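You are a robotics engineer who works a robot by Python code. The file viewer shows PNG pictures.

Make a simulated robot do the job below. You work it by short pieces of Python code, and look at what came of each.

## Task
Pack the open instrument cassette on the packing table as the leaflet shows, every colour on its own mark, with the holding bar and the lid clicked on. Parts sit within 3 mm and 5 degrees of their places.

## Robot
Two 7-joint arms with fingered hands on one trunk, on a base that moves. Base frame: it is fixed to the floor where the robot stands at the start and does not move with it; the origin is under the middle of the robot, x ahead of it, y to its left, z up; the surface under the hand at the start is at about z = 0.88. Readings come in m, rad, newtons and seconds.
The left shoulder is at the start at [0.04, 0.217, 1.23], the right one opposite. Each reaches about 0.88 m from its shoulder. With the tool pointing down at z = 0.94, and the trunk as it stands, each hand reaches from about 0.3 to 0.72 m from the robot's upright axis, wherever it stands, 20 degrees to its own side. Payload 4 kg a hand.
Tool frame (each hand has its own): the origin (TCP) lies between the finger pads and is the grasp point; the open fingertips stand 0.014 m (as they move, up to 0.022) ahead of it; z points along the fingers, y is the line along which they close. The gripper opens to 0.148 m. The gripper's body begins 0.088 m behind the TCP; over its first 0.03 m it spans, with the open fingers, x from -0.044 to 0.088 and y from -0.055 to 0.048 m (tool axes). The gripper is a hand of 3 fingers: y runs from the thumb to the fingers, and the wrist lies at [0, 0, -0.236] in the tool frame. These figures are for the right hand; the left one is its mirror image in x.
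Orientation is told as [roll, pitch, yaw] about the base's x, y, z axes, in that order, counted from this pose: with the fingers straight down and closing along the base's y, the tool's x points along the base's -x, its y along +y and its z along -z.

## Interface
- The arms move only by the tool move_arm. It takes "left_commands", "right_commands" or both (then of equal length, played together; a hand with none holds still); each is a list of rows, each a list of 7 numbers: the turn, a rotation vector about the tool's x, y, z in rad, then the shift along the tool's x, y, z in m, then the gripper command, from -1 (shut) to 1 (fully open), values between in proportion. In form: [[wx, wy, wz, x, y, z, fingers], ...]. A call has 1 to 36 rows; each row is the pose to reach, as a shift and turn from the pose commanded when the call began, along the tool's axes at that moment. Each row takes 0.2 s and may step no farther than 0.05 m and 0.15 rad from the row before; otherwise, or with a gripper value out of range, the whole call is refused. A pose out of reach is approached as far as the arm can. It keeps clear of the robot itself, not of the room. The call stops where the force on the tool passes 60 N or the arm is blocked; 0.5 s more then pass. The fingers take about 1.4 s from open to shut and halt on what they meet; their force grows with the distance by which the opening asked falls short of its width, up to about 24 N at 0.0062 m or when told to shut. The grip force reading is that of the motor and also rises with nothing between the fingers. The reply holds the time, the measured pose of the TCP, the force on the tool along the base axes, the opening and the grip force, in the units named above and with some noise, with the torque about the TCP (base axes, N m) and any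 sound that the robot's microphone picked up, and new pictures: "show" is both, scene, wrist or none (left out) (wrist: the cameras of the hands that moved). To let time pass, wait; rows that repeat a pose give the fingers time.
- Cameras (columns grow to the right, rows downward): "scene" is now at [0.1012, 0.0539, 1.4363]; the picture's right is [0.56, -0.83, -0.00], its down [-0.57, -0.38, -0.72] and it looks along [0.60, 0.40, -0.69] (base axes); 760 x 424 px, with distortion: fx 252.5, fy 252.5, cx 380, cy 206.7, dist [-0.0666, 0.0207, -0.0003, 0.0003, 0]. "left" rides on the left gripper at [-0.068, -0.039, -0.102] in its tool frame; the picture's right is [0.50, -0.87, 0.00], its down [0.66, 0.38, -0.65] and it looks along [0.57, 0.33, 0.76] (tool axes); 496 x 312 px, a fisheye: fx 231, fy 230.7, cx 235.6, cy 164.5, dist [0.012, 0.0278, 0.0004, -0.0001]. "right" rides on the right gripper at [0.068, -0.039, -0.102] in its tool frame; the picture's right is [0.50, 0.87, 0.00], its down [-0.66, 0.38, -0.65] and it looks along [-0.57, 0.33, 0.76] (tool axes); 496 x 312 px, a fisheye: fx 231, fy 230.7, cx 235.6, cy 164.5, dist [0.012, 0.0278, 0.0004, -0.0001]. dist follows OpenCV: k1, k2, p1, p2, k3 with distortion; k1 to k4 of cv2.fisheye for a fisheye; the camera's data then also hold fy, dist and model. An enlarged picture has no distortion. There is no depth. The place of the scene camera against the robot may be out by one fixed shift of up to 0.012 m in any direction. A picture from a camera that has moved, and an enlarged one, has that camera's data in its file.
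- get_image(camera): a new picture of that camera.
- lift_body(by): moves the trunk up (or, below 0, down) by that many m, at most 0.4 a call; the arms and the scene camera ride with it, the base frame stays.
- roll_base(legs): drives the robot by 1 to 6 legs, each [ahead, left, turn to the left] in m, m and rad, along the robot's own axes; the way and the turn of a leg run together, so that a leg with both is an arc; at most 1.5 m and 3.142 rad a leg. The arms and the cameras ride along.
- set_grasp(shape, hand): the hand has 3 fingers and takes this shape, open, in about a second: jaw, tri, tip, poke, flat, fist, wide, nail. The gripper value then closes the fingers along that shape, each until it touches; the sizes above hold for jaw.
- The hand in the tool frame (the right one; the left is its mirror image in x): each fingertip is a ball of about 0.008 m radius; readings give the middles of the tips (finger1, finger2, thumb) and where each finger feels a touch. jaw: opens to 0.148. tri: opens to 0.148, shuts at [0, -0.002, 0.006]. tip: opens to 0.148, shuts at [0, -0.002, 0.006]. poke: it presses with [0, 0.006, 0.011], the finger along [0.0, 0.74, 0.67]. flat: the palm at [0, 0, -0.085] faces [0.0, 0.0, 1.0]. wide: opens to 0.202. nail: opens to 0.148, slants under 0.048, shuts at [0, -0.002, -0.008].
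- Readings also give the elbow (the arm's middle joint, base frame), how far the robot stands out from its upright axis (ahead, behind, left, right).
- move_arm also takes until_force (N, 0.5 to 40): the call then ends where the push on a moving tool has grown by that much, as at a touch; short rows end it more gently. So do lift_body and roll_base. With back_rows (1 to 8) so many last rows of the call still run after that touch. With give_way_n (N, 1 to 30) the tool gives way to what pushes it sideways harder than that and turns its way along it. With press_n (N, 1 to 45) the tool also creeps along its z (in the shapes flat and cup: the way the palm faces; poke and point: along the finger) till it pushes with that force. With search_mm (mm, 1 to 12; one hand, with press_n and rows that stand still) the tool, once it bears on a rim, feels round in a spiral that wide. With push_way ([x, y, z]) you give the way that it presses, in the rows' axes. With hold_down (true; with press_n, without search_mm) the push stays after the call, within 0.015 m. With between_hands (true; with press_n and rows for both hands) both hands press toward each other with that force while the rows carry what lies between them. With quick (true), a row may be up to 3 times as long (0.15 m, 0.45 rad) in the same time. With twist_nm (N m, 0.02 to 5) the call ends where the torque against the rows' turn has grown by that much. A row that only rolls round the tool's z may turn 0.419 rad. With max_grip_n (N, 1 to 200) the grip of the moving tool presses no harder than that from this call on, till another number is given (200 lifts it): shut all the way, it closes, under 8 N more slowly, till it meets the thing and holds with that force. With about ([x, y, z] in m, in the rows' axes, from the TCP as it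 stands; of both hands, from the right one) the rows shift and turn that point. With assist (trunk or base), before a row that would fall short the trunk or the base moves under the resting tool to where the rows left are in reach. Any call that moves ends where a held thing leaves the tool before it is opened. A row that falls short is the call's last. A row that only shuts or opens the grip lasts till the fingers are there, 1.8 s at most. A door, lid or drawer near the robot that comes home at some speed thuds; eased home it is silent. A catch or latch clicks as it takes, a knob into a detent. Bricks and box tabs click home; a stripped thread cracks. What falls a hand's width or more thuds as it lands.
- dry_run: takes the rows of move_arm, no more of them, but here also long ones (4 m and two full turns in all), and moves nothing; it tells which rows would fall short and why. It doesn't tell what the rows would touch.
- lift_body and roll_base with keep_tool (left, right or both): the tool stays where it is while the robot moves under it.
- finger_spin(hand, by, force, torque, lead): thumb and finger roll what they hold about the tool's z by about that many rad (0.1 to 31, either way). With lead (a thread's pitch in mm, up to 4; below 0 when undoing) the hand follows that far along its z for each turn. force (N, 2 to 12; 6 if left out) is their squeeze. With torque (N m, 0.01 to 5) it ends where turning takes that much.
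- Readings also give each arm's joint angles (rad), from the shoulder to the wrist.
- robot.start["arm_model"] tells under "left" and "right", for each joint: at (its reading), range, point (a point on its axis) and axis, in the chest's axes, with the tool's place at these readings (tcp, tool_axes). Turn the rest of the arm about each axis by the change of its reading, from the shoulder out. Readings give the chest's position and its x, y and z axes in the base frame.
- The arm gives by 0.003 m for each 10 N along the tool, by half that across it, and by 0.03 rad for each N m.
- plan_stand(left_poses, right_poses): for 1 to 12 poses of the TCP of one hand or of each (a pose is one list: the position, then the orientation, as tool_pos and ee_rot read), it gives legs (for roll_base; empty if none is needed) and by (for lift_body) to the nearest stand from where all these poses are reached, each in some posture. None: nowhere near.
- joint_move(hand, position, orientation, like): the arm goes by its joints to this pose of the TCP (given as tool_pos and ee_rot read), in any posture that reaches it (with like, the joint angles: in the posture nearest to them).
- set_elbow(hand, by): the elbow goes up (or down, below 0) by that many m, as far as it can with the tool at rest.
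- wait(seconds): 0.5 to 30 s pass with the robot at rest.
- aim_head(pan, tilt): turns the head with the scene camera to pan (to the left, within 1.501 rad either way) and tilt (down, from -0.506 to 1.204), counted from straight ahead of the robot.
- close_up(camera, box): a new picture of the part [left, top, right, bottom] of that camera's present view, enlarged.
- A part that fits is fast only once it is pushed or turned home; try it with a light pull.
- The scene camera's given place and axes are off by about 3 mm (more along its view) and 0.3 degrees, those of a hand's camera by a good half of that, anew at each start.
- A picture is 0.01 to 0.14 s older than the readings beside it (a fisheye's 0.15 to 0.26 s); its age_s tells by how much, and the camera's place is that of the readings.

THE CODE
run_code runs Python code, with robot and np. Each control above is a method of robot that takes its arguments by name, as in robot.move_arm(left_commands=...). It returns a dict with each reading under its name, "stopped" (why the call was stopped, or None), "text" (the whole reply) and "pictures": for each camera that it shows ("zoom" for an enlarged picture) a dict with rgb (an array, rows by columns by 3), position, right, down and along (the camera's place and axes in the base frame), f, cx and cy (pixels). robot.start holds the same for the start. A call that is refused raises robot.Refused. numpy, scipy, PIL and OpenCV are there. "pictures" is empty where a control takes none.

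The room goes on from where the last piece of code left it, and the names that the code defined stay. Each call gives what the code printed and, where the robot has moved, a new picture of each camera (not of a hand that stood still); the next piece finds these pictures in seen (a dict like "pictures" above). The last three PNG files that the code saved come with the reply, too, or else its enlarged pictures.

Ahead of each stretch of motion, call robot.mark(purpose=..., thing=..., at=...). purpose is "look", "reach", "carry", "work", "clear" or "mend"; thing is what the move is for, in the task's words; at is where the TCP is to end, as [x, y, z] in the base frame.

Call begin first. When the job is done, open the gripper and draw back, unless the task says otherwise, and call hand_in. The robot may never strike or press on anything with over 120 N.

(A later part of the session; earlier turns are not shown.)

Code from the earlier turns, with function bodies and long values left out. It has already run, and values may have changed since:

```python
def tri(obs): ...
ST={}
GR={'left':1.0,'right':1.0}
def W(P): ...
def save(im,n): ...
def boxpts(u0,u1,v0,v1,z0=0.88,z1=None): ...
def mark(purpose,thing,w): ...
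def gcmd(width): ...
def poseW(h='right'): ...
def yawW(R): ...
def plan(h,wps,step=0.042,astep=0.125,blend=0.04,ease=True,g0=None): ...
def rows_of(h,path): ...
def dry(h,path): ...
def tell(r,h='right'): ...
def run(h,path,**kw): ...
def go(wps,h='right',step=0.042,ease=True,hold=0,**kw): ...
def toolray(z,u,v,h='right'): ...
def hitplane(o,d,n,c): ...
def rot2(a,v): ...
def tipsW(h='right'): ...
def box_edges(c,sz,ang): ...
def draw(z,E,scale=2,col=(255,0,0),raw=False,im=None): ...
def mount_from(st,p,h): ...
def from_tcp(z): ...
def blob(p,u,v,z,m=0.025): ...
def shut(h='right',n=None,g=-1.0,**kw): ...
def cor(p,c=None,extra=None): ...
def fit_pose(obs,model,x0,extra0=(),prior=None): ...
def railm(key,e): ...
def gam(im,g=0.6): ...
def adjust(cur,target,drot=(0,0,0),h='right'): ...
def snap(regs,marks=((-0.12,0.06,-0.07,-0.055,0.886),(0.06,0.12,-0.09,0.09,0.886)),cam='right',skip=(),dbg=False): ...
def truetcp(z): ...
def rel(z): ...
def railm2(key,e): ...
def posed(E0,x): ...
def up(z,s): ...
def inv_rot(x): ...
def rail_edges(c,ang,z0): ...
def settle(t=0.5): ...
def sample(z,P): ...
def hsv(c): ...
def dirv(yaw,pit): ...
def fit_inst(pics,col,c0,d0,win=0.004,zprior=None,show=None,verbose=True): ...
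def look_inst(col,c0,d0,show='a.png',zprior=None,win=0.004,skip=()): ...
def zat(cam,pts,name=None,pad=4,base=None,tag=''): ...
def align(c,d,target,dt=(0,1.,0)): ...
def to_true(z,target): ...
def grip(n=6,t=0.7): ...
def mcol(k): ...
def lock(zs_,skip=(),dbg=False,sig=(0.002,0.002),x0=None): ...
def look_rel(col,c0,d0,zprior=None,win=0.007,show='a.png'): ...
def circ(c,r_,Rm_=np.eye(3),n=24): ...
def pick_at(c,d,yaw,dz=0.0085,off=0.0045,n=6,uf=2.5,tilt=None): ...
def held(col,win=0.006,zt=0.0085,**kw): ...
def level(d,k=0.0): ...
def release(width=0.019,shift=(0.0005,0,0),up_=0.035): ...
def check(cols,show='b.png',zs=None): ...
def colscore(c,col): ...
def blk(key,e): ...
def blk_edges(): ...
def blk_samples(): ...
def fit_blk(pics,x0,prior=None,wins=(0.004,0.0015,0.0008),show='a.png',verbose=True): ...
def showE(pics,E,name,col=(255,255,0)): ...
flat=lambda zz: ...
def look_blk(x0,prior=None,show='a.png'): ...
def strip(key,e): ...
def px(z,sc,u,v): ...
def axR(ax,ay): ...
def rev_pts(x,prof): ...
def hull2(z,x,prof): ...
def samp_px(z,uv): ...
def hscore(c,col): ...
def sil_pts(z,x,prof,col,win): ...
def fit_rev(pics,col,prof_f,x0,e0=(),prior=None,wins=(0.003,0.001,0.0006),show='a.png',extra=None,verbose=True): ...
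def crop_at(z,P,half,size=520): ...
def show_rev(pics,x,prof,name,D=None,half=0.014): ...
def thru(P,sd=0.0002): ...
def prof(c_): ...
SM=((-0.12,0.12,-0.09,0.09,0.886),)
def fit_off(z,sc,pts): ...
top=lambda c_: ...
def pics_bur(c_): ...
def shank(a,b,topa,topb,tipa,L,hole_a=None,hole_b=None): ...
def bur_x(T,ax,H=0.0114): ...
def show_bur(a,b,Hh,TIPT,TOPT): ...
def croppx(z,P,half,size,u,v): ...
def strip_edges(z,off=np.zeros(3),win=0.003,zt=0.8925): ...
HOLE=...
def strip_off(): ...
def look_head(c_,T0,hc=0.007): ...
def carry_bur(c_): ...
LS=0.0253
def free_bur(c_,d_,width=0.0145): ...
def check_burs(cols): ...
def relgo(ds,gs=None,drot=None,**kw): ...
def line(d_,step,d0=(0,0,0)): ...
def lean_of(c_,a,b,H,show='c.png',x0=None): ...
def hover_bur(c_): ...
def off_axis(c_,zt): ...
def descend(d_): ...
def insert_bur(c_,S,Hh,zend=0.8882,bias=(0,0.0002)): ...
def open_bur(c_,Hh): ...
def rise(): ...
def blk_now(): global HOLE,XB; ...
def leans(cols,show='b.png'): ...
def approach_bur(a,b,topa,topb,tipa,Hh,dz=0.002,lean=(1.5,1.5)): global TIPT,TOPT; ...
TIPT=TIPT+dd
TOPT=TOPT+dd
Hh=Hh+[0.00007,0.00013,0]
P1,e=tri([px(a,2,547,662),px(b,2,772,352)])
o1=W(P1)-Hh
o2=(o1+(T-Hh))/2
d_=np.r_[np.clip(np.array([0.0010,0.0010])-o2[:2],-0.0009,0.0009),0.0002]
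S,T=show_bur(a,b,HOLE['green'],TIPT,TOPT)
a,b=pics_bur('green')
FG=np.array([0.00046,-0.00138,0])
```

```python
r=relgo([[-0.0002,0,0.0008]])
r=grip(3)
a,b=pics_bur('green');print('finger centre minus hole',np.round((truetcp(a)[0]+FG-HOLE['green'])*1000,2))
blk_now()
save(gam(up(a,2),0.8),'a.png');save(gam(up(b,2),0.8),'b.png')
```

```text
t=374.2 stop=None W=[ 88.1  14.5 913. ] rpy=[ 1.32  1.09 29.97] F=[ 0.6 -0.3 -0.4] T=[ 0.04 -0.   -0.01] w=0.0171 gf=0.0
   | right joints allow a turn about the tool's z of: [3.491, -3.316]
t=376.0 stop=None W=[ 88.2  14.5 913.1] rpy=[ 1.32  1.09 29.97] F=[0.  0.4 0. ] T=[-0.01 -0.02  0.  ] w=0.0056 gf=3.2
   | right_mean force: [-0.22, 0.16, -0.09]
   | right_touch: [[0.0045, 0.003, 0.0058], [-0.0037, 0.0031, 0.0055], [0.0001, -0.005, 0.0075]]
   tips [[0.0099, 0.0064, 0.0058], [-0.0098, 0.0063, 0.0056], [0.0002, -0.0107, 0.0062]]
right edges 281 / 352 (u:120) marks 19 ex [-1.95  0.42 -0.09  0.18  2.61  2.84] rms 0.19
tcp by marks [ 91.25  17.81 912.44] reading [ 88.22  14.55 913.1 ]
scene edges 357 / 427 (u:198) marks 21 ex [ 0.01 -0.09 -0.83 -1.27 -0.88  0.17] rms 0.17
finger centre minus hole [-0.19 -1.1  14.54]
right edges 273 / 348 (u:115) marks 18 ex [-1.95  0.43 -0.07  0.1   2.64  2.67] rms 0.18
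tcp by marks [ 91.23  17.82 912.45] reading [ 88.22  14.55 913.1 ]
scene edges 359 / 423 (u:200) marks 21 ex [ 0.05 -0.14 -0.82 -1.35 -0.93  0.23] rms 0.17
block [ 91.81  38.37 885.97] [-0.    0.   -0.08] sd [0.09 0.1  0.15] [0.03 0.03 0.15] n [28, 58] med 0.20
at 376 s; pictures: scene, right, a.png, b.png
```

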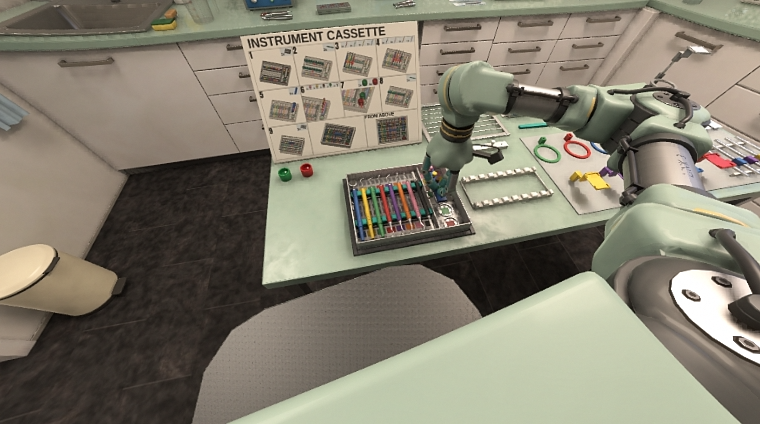

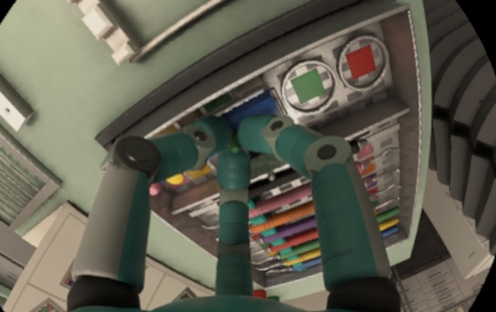

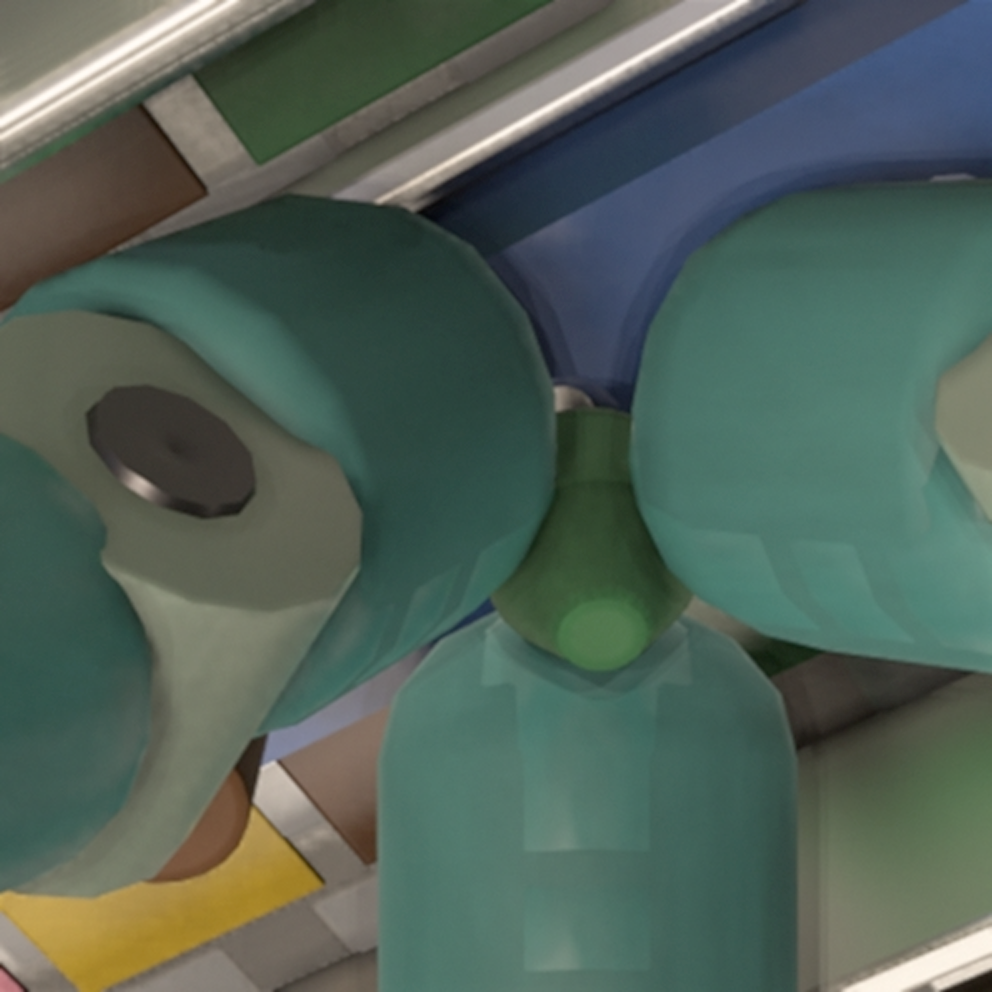

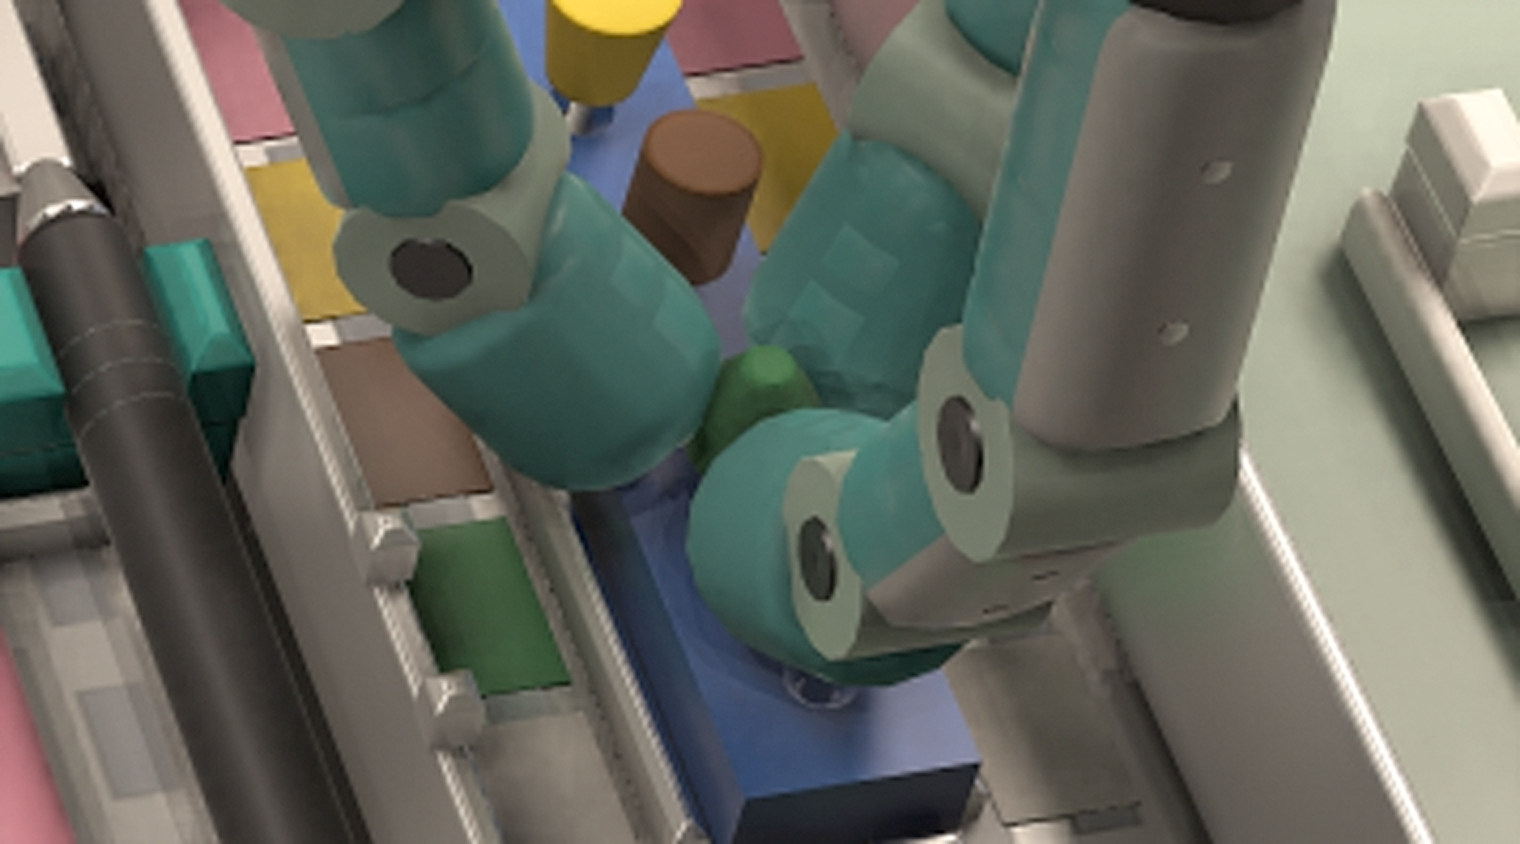

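```python
P1,e=tri([px(a,2,602,634),px(b,2,769,365)]);o1=W(P1)-HOLE['green'];print(np.round(W(P1)*1000,2),e,np.round(o1*1000,2))
```

```text
[ 90.95  16.31 914.26] [0.0001, 0.0001] [-0.83 -1.06 16.29]
at 376 s; pictures: none, as the robot has not moved
```

```python
x,a,b=open_bur('green',HOLE['green'])
blk_now();x=lean_of('green',a,b,HOLE['green'])
```

```text
t=377.2 stop=None W=[ 88.1  14.5 913.1] rpy=[ 1.32  1.09 29.97] F=[-0.3 -0.  -0.4] T=[0.   0.   0.01] w=0.0166 gf=0.1
   | right_mean force: [-0.06, -0.26, -0.07]
   | right joints allow a turn about the tool's z of: [3.491, -3.316]
right edges 197 / 230 (u:81) marks 13 ex [-1.61  0.37 -0.2   0.08  0.39  1.82] rms 0.17
tcp by marks [ 91.19  17.63 912.51] reading [ 88.1   14.48 913.1 ]
scene edges 333 / 388 (u:187) marks 20 ex [ 0.29 -0.12 -0.65 -1.26 -1.42  0.16] rms 0.17
green base [ 91.37  16.77 902.51] lean(u,v) [-1.9 -3.1] e [] sd [0.06 0.06 0.08] [0.6 0.6] n [70, 59] med 0.25
   top minus hole [-0.79 -1.22 15.92]
right edges 196 / 233 (u:79) marks 14 ex [-1.57  0.37 -0.22  0.03  0.2   1.64] rms 0.16
tcp by marks [ 91.19  17.62 912.53] reading [ 88.1   14.48 913.1 ]
scene edges 333 / 391 (u:188) marks 21 ex [ 0.25 -0.11 -0.66 -1.24 -1.36  0.12] rms 0.17
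block [ 91.82  38.35 885.75] [-0.   -0.   -0.13] sd [0.06 0.1  0.12] [0.03 0.03 0.11] n [37, 79] med 0.19
green base [ 91.35  16.77 902.51] lean(u,v) [-1.8 -3.1] e [] sd [0.06 0.05 0.08] [0.6 0.6] n [70, 60] med 0.27
   top minus hole [-0.78 -1.19 16.14]
at 378 s; pictures: scene, right, c.png
```

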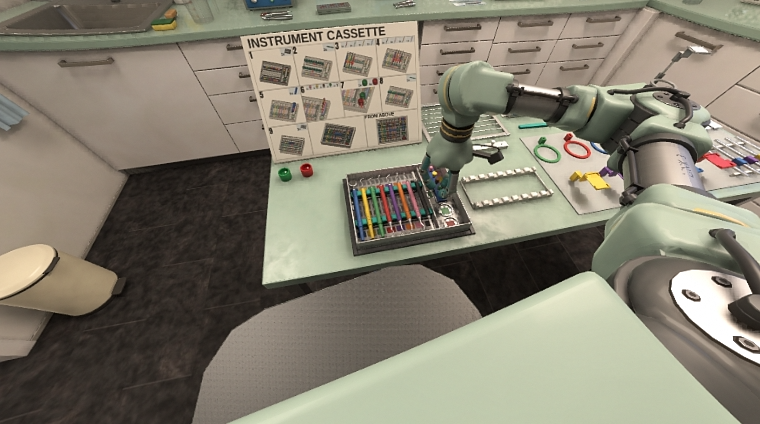

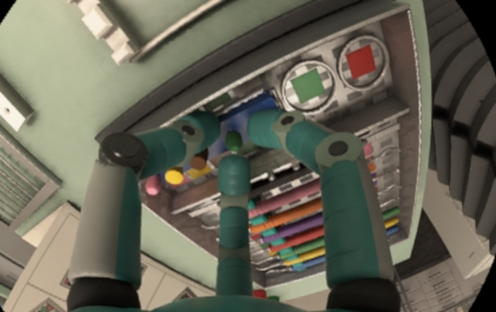

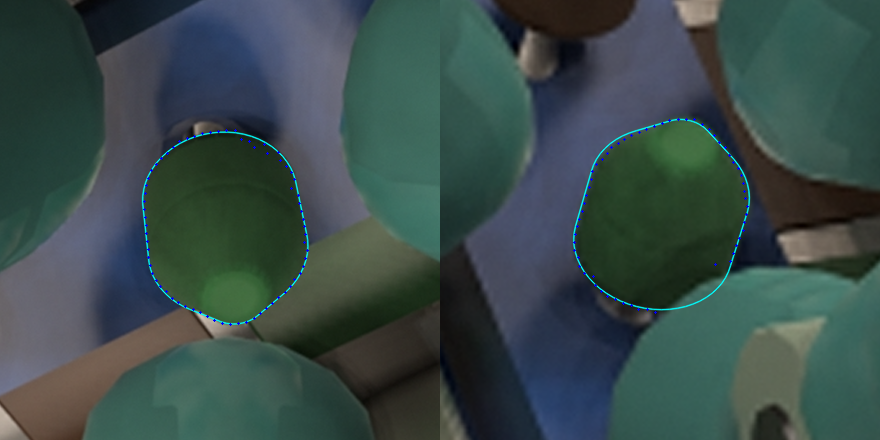

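```python
rise()
hover_bur('white')
d_,off=off_axis('white',0.9106)
a=rel(zat('right',boxpts(0.28,0.315,0.13,0.16,0.89,0.912),pad=2));save(up(a,1.5),'a.png')
b,=snap([(0.075,0.108,-0.012,0.092,0.898,0.915)],marks=SM,cam='scene');save(gam(up(b,2),0.8),'b.png')
```

```text
t=379.2 stop=None W=[ 94.   19.8 948.9] rpy=[ 1.32  1.09 29.97] F=[ 0.2 -1.9  0.6] T=[0. 0. 0.] w=0.0166 gf=0.0
   | right joints allow a turn about the tool's z of: [3.491, -3.316]
t=382.2 stop=None W=[293.5 145.4 931.8] rpy=[ 0.29  0.   29.91] F=[-0.   0.3  0.3] T=[-0.02 -0.01  0.04] w=0.0166 gf=0.1
   | right joints allow a turn about the tool's z of: [4.189, -2.269]
true-reading [ 3.81  4.24 -1.94] n ends 17 17 n 117 med 0.29
to go [  2.2    2.41 -19.36]
scene edges 403 / 484 (u:231) marks 22 ex [-0.25 -0.34 -0.61 -1.67 -0.5  -0.36] rms 0.18
at 383 s; pictures: scene, right, a.png, b.png
```

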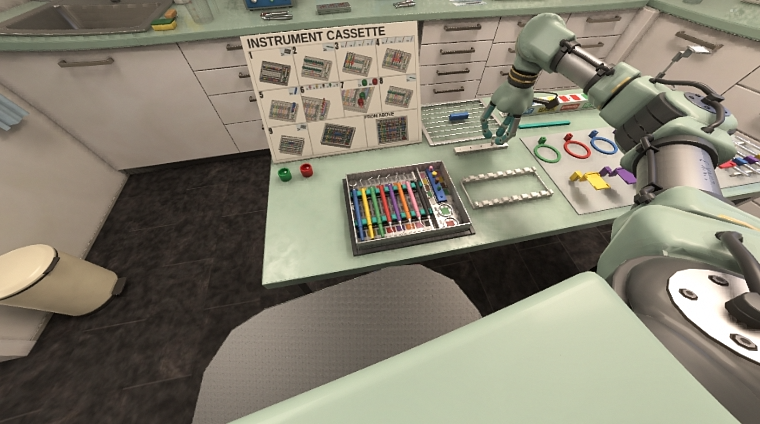

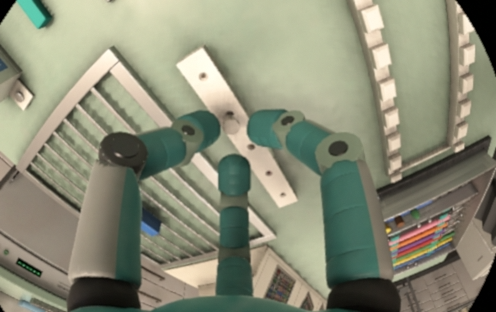

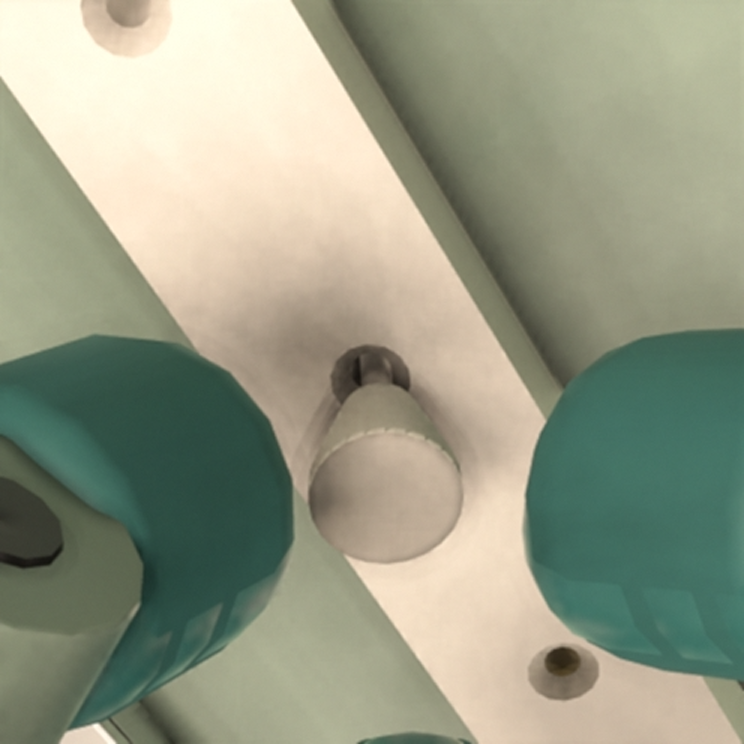

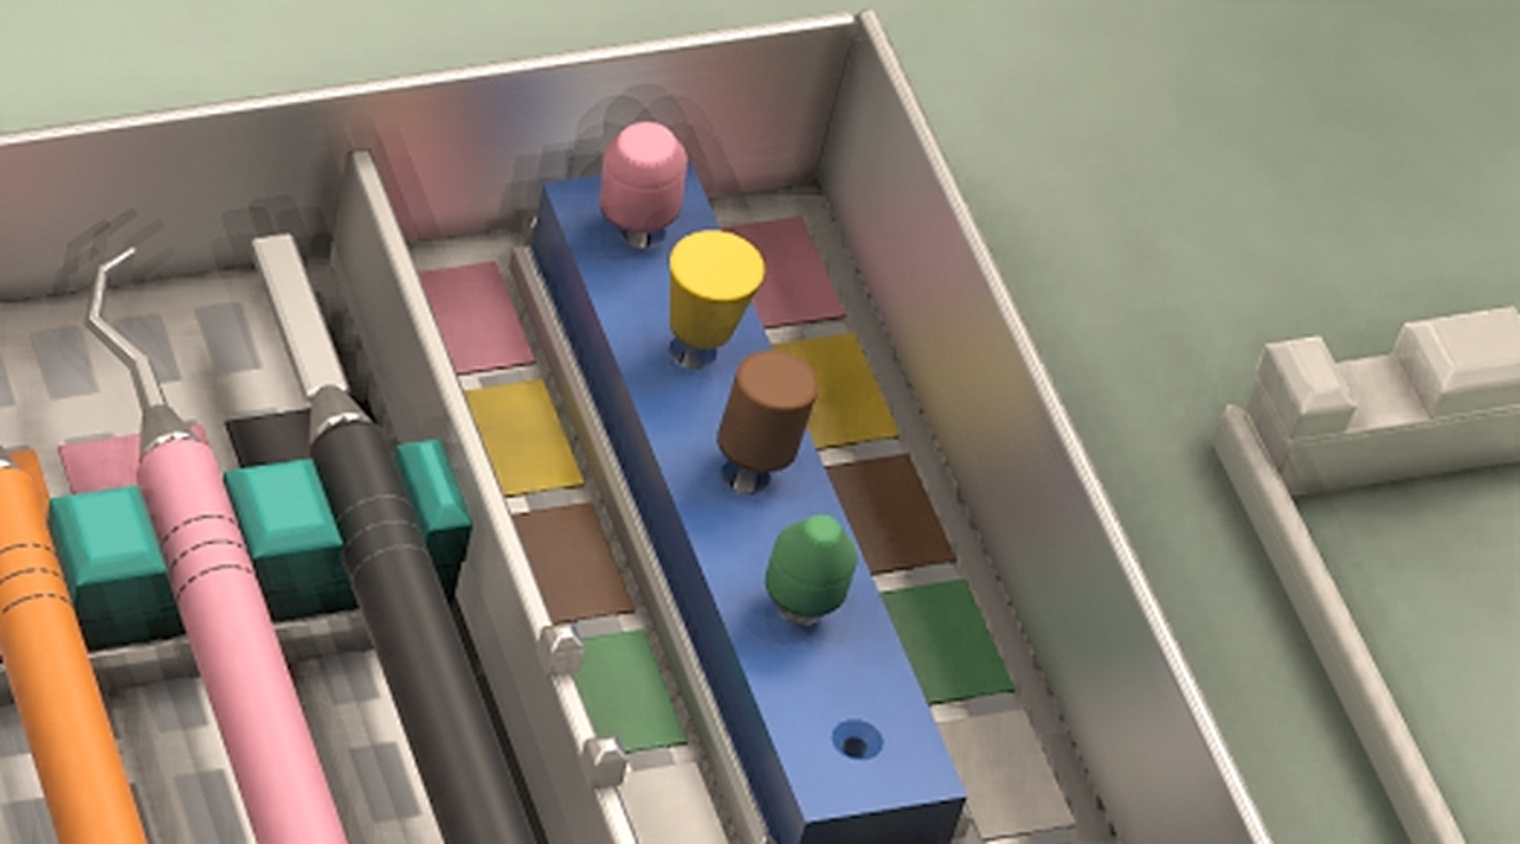

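```python
GR['right']=gcmd(0.023)
descend(d_+[-0.0004,-0.0004,0.0003])
d_,off=off_axis('white',0.9106)
```

```text
t=384.3 stop=None W=[296.2 147.4 913.1] rpy=[ 0.29  0.   29.91] F=[ 0.8  0.1 -0.1] T=[-0.03  0.04  0.03] w=0.0210 gf=0.1
   | right joints allow a turn about the tool's z of: [4.189, -1.92]
true-reading [ 3.16  3.87 -2.3 ] n ends 17 17 n 116 med 0.25
to go [ 0.27  0.89 -0.1 ]
at 385 s; pictures: scene, right, 1378_zoom.png
```

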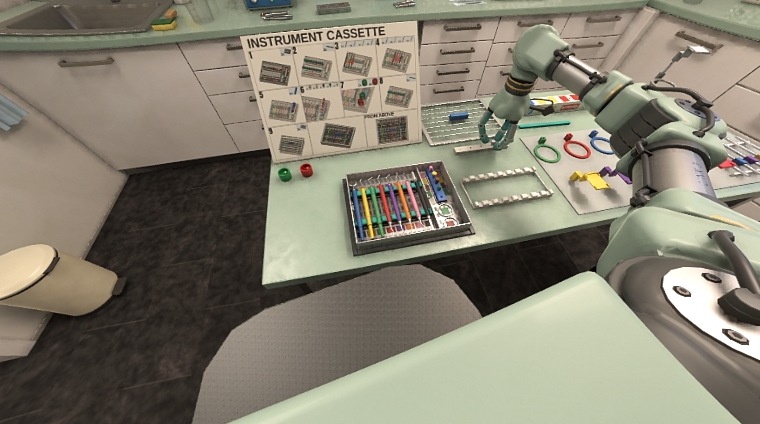

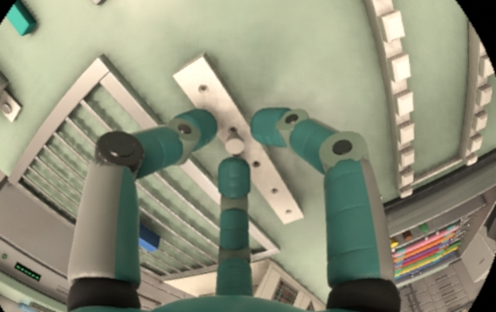

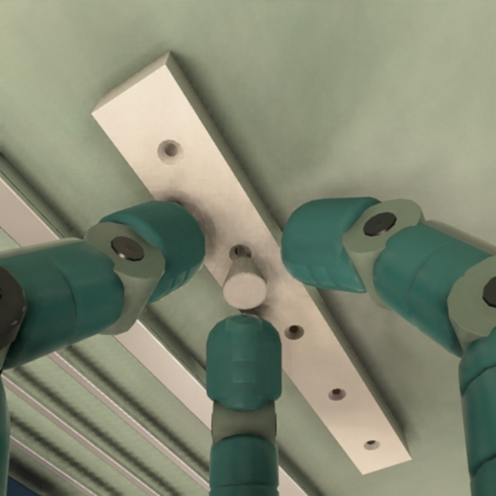

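```python
r=grip(3.5)
if ST['right_width']>0.003 and ST['right_finger_force']>2: a,b=carry_bur('white')
```

```text
t=386.8 stop=None W=[296.2 147.3 913. ] rpy=[ 0.29  0.   29.91] F=[-0.2  0.4 -0.9] T=[ 0.01 -0.    0.  ] w=0.0083 gf=3.5
   | right_mean force: [0.03, -0.2, -0.08]
   | right_touch: [[0.0055, 0.0023, 0.0043], [-0.0051, 0.0029, 0.0067], [0.0006, -0.005, 0.0052]]
   tips [[0.0095, 0.0052, 0.0059], [-0.0097, 0.0063, 0.0055], [-0.0001, -0.0117, 0.0059]]
t=390.8 stop=None W=[ 88.4  -8.  933.4] rpy=[-0.17 -0.06 30.02] F=[-0.5 -0.4  0.8] T=[0.01 0.04 0.  ] w=0.0083 gf=3.3
   | right_touch: [[0.0041, 0.0025, 0.0044], [-0.0055, 0.0035, 0.006], [0.0006, -0.005, 0.0057]]
   | right joints allow a turn about the tool's z of: [3.316, -3.316]
right edges 116 / 124 (u:45) marks 7 ex [-2.36 -0.78  0.31 -1.03  0.24 -0.41] rms 0.14
tcp by marks [ 91.49  -5.34 932.27] reading [ 88.77  -8.29 933.2 ]
scene edges 399 / 472 (u:221) marks 21 ex [-0.08  0.04 -0.7  -0.94 -0.69  0.04] rms 0.17
at 391 s; pictures: scene, right, a.png, b.png
```

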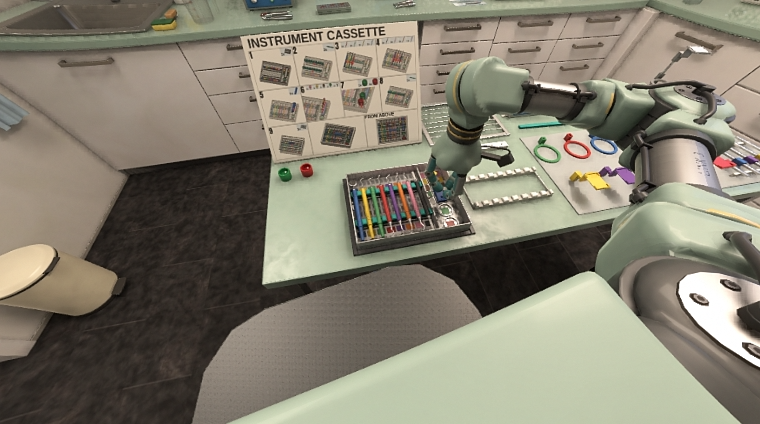

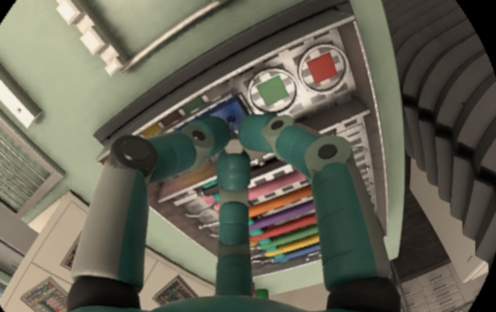

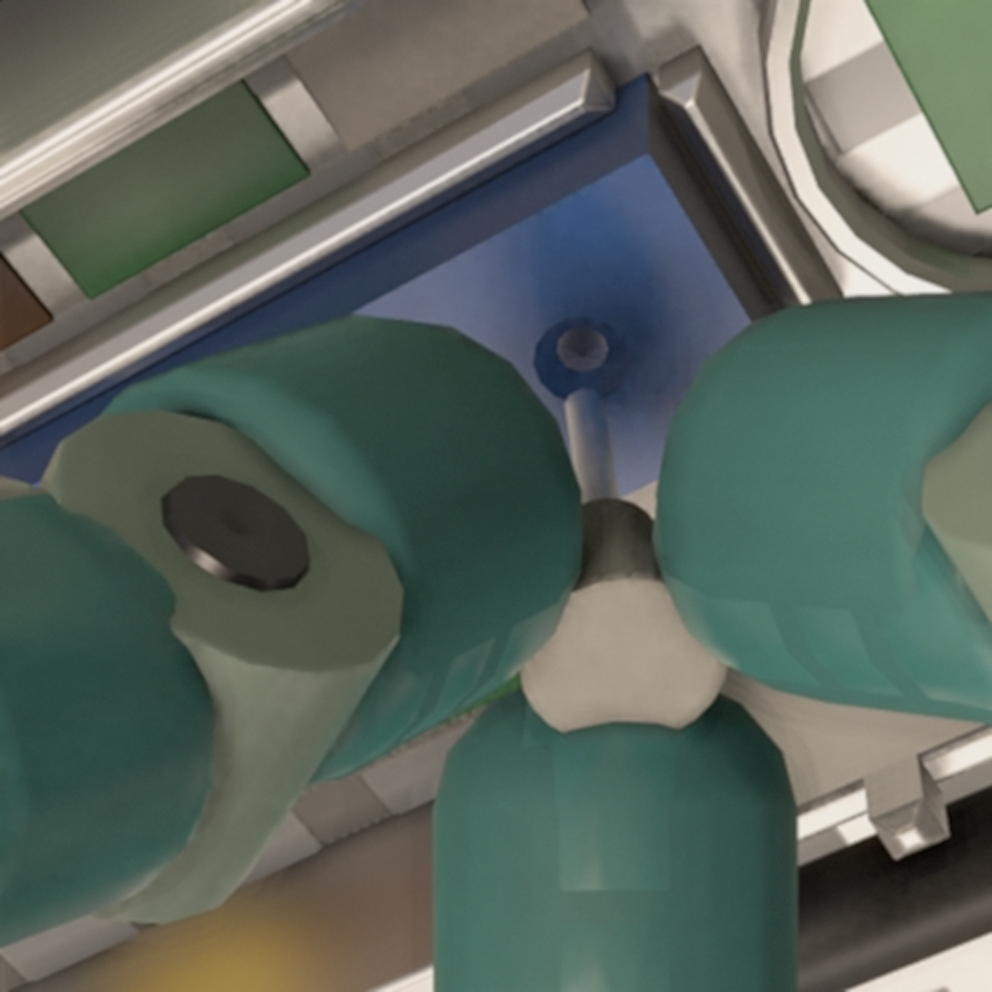

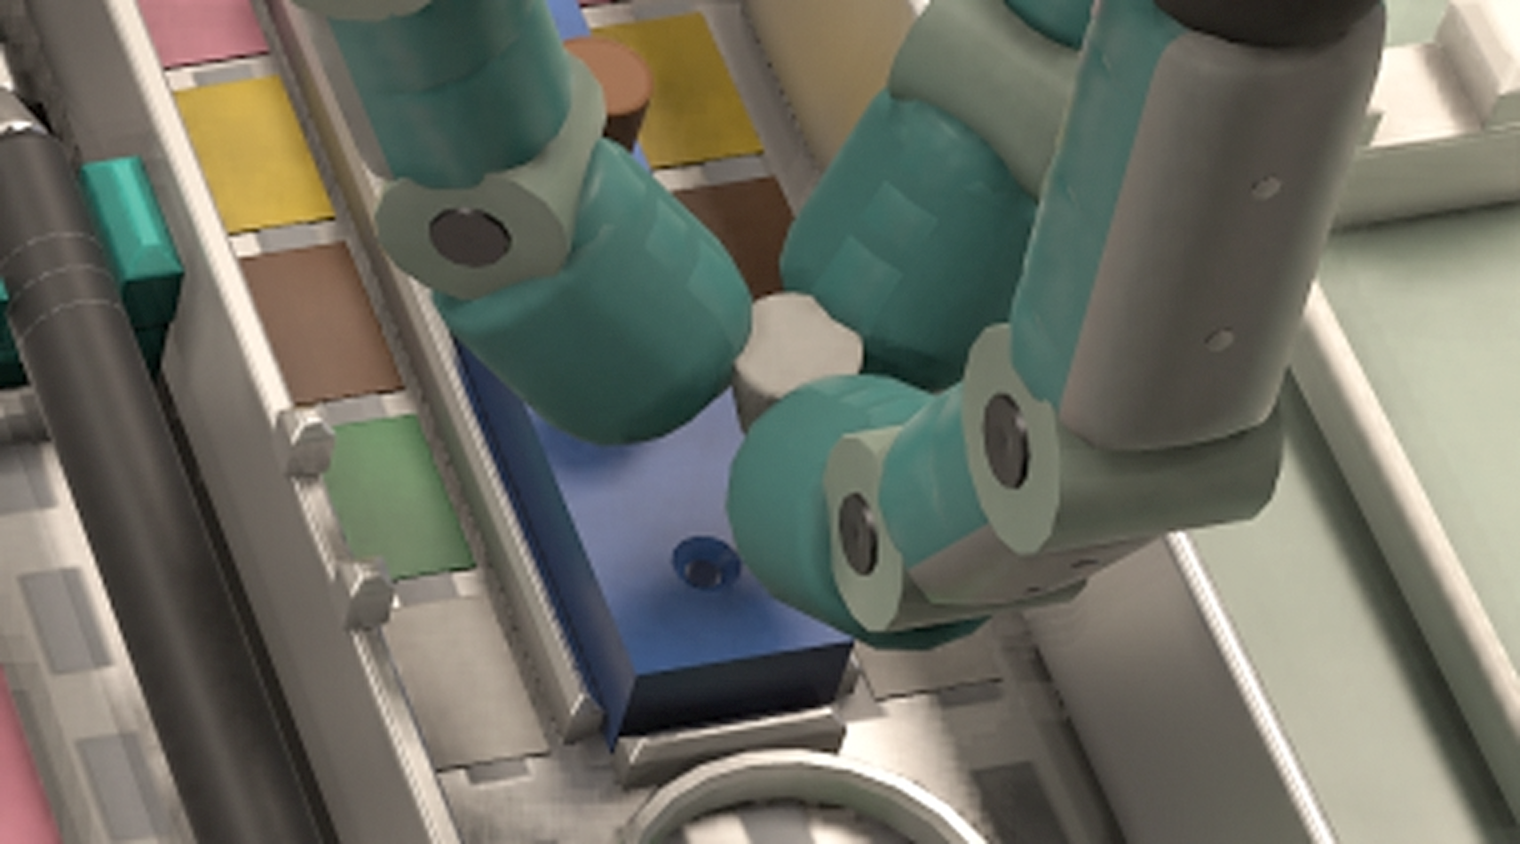

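```python
P,e=tri([px(a,2,583,359),px(b,2,706,562)]);Hh=W(P);print('hole',np.round(Hh*1000,2),e)
approach_bur(a,b,(624.5,662),(798,342),(585,407),Hh,lean=(-1.2,-1.2))
a,b=pics_bur('white');S,T=show_bur(a,b,Hh,TIPT,TOPT);print('lean',np.degrees((T-S)[:2]/LS))
```

```text
hole [ 91.71  -3.89 898.29] [0.0, 0.0]
top [ 91.64  -6.89 932.13] [0.0, 0.0] L 0.0253 tip [ 93.04  -4.97 906.94] lean [-3.2 -4.4]
t=392.5 stop=None W=[ 87.   -6.3 924.9] rpy=[ 2.81  2.12 30.02] F=[0.6 0.3 0.1] T=[0.   0.01 0.  ] w=0.0083 gf=3.4
   | right_touch: [[0.0043, 0.0023, 0.0052], [-0.0052, 0.0036, 0.0061], [-0.0002, -0.0049, 0.0042]]
   | right joints allow a turn about the tool's z of: [3.491, -3.316]
right edges 145 / 173 (u:73) marks 11 ex [-0.83  0.21  0.43  0.82  0.19  1.88] rms 0.17
tcp by marks [ 90.46  -2.69 924.9 ] reading [ 87.04  -6.27 924.8 ]
scene edges 382 / 463 (u:210) marks 21 ex [ 0.66  0.22 -0.52 -0.7  -1.96  0.13] rms 0.18
tip [ 91.32  -3.79 899.56] minus hole [-0.38  0.11  1.26]
lean [-1.6294 -1.0467]
at 393 s; pictures: scene, right, a.png
```

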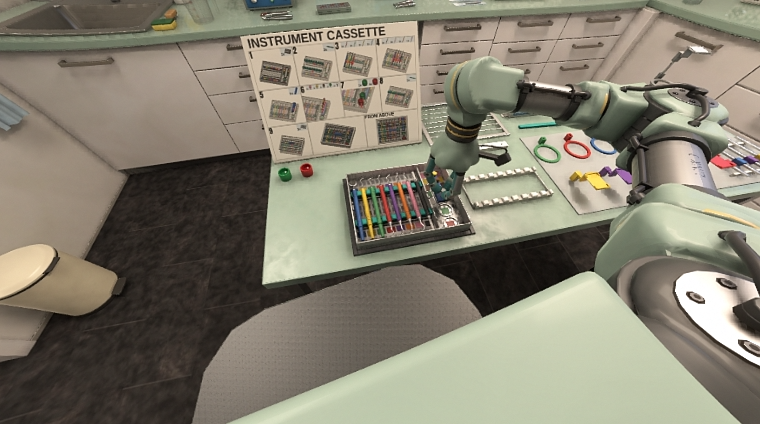

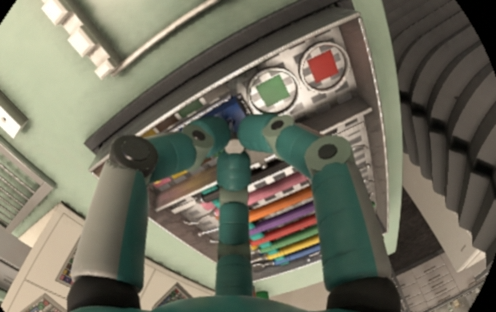

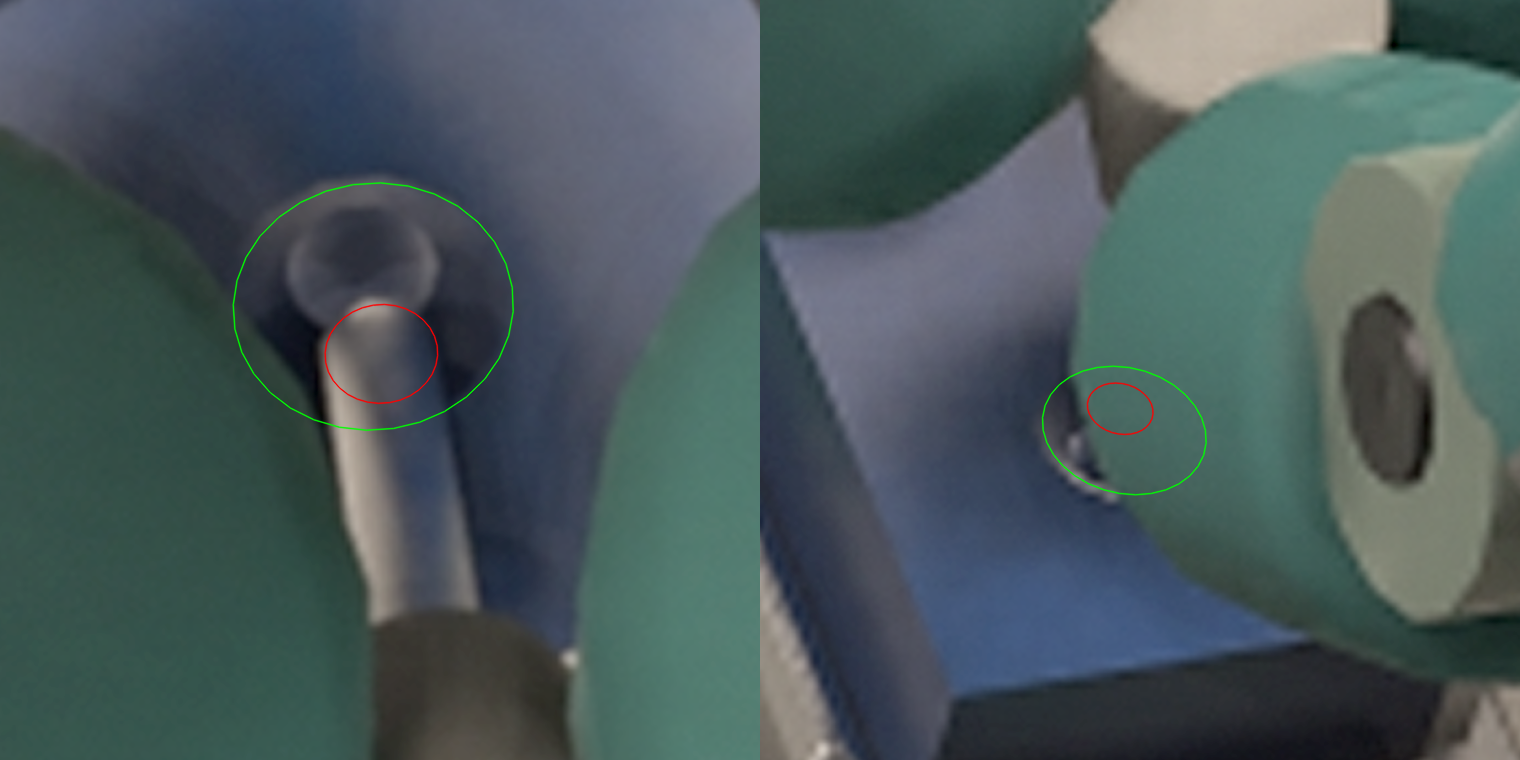

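```python
a,b,S,T=insert_bur('white',S,Hh,bias=(-0.0001,-0.0001))
save(gam(up(a,2),0.8),'c.png');save(gam(up(b,2),0.8),'b.png')
```

```text
t=395.0 stop=None W=[ 87.4  -8.3 914.8] rpy=[ 2.92  1.95 29.97] F=[ 0.3  0.5 -0.3] T=[-0.01  0.02  0.01] w=0.0076 gf=2.4
   | right_touch: [[0.0039, 0.0031, 0.0046], [-0.005, 0.0028, 0.0056], [0.0002, -0.0053, 0.0049]]
   | right joints allow a turn about the tool's z of: [3.491, -3.316]
t=395.5 stop=None W=[ 87.5  -8.5 914.8] rpy=[ 2.92  1.95 30.08] F=[0.4 0.1 1.8] T=[-0.01  0.02 -0.03] w=0.0078 gf=3.7
   | right_mean force: [0.02, 0.04, 1.06]
   | right_touch: [[0.0041, 0.0026, 0.0041], [-0.0049, 0.0028, 0.0052], [0.0003, -0.0052, 0.0055]]
right edges 172 / 200 (u:80) marks 10 ex [-2.35  0.59 -0.56  1.47  0.12  1.48] rms 0.16
tcp by marks [ 91.18  -3.72 914.47] reading [ 87.48  -8.46 914.8 ]
scene edges 371 / 445 (u:204) marks 22 ex [ 0.    0.02 -0.69 -0.98 -0.93 -0.11] rms 0.17
tip [ 92.09  -4.77 889.13] minus hole [ 0.38 -0.88 -9.16]
top [ 91.33  -5.28 914.41] minus hole [-0.38 -1.39 16.12]
at 395 s; pictures: scene, right, a.png, c.png, b.png
```

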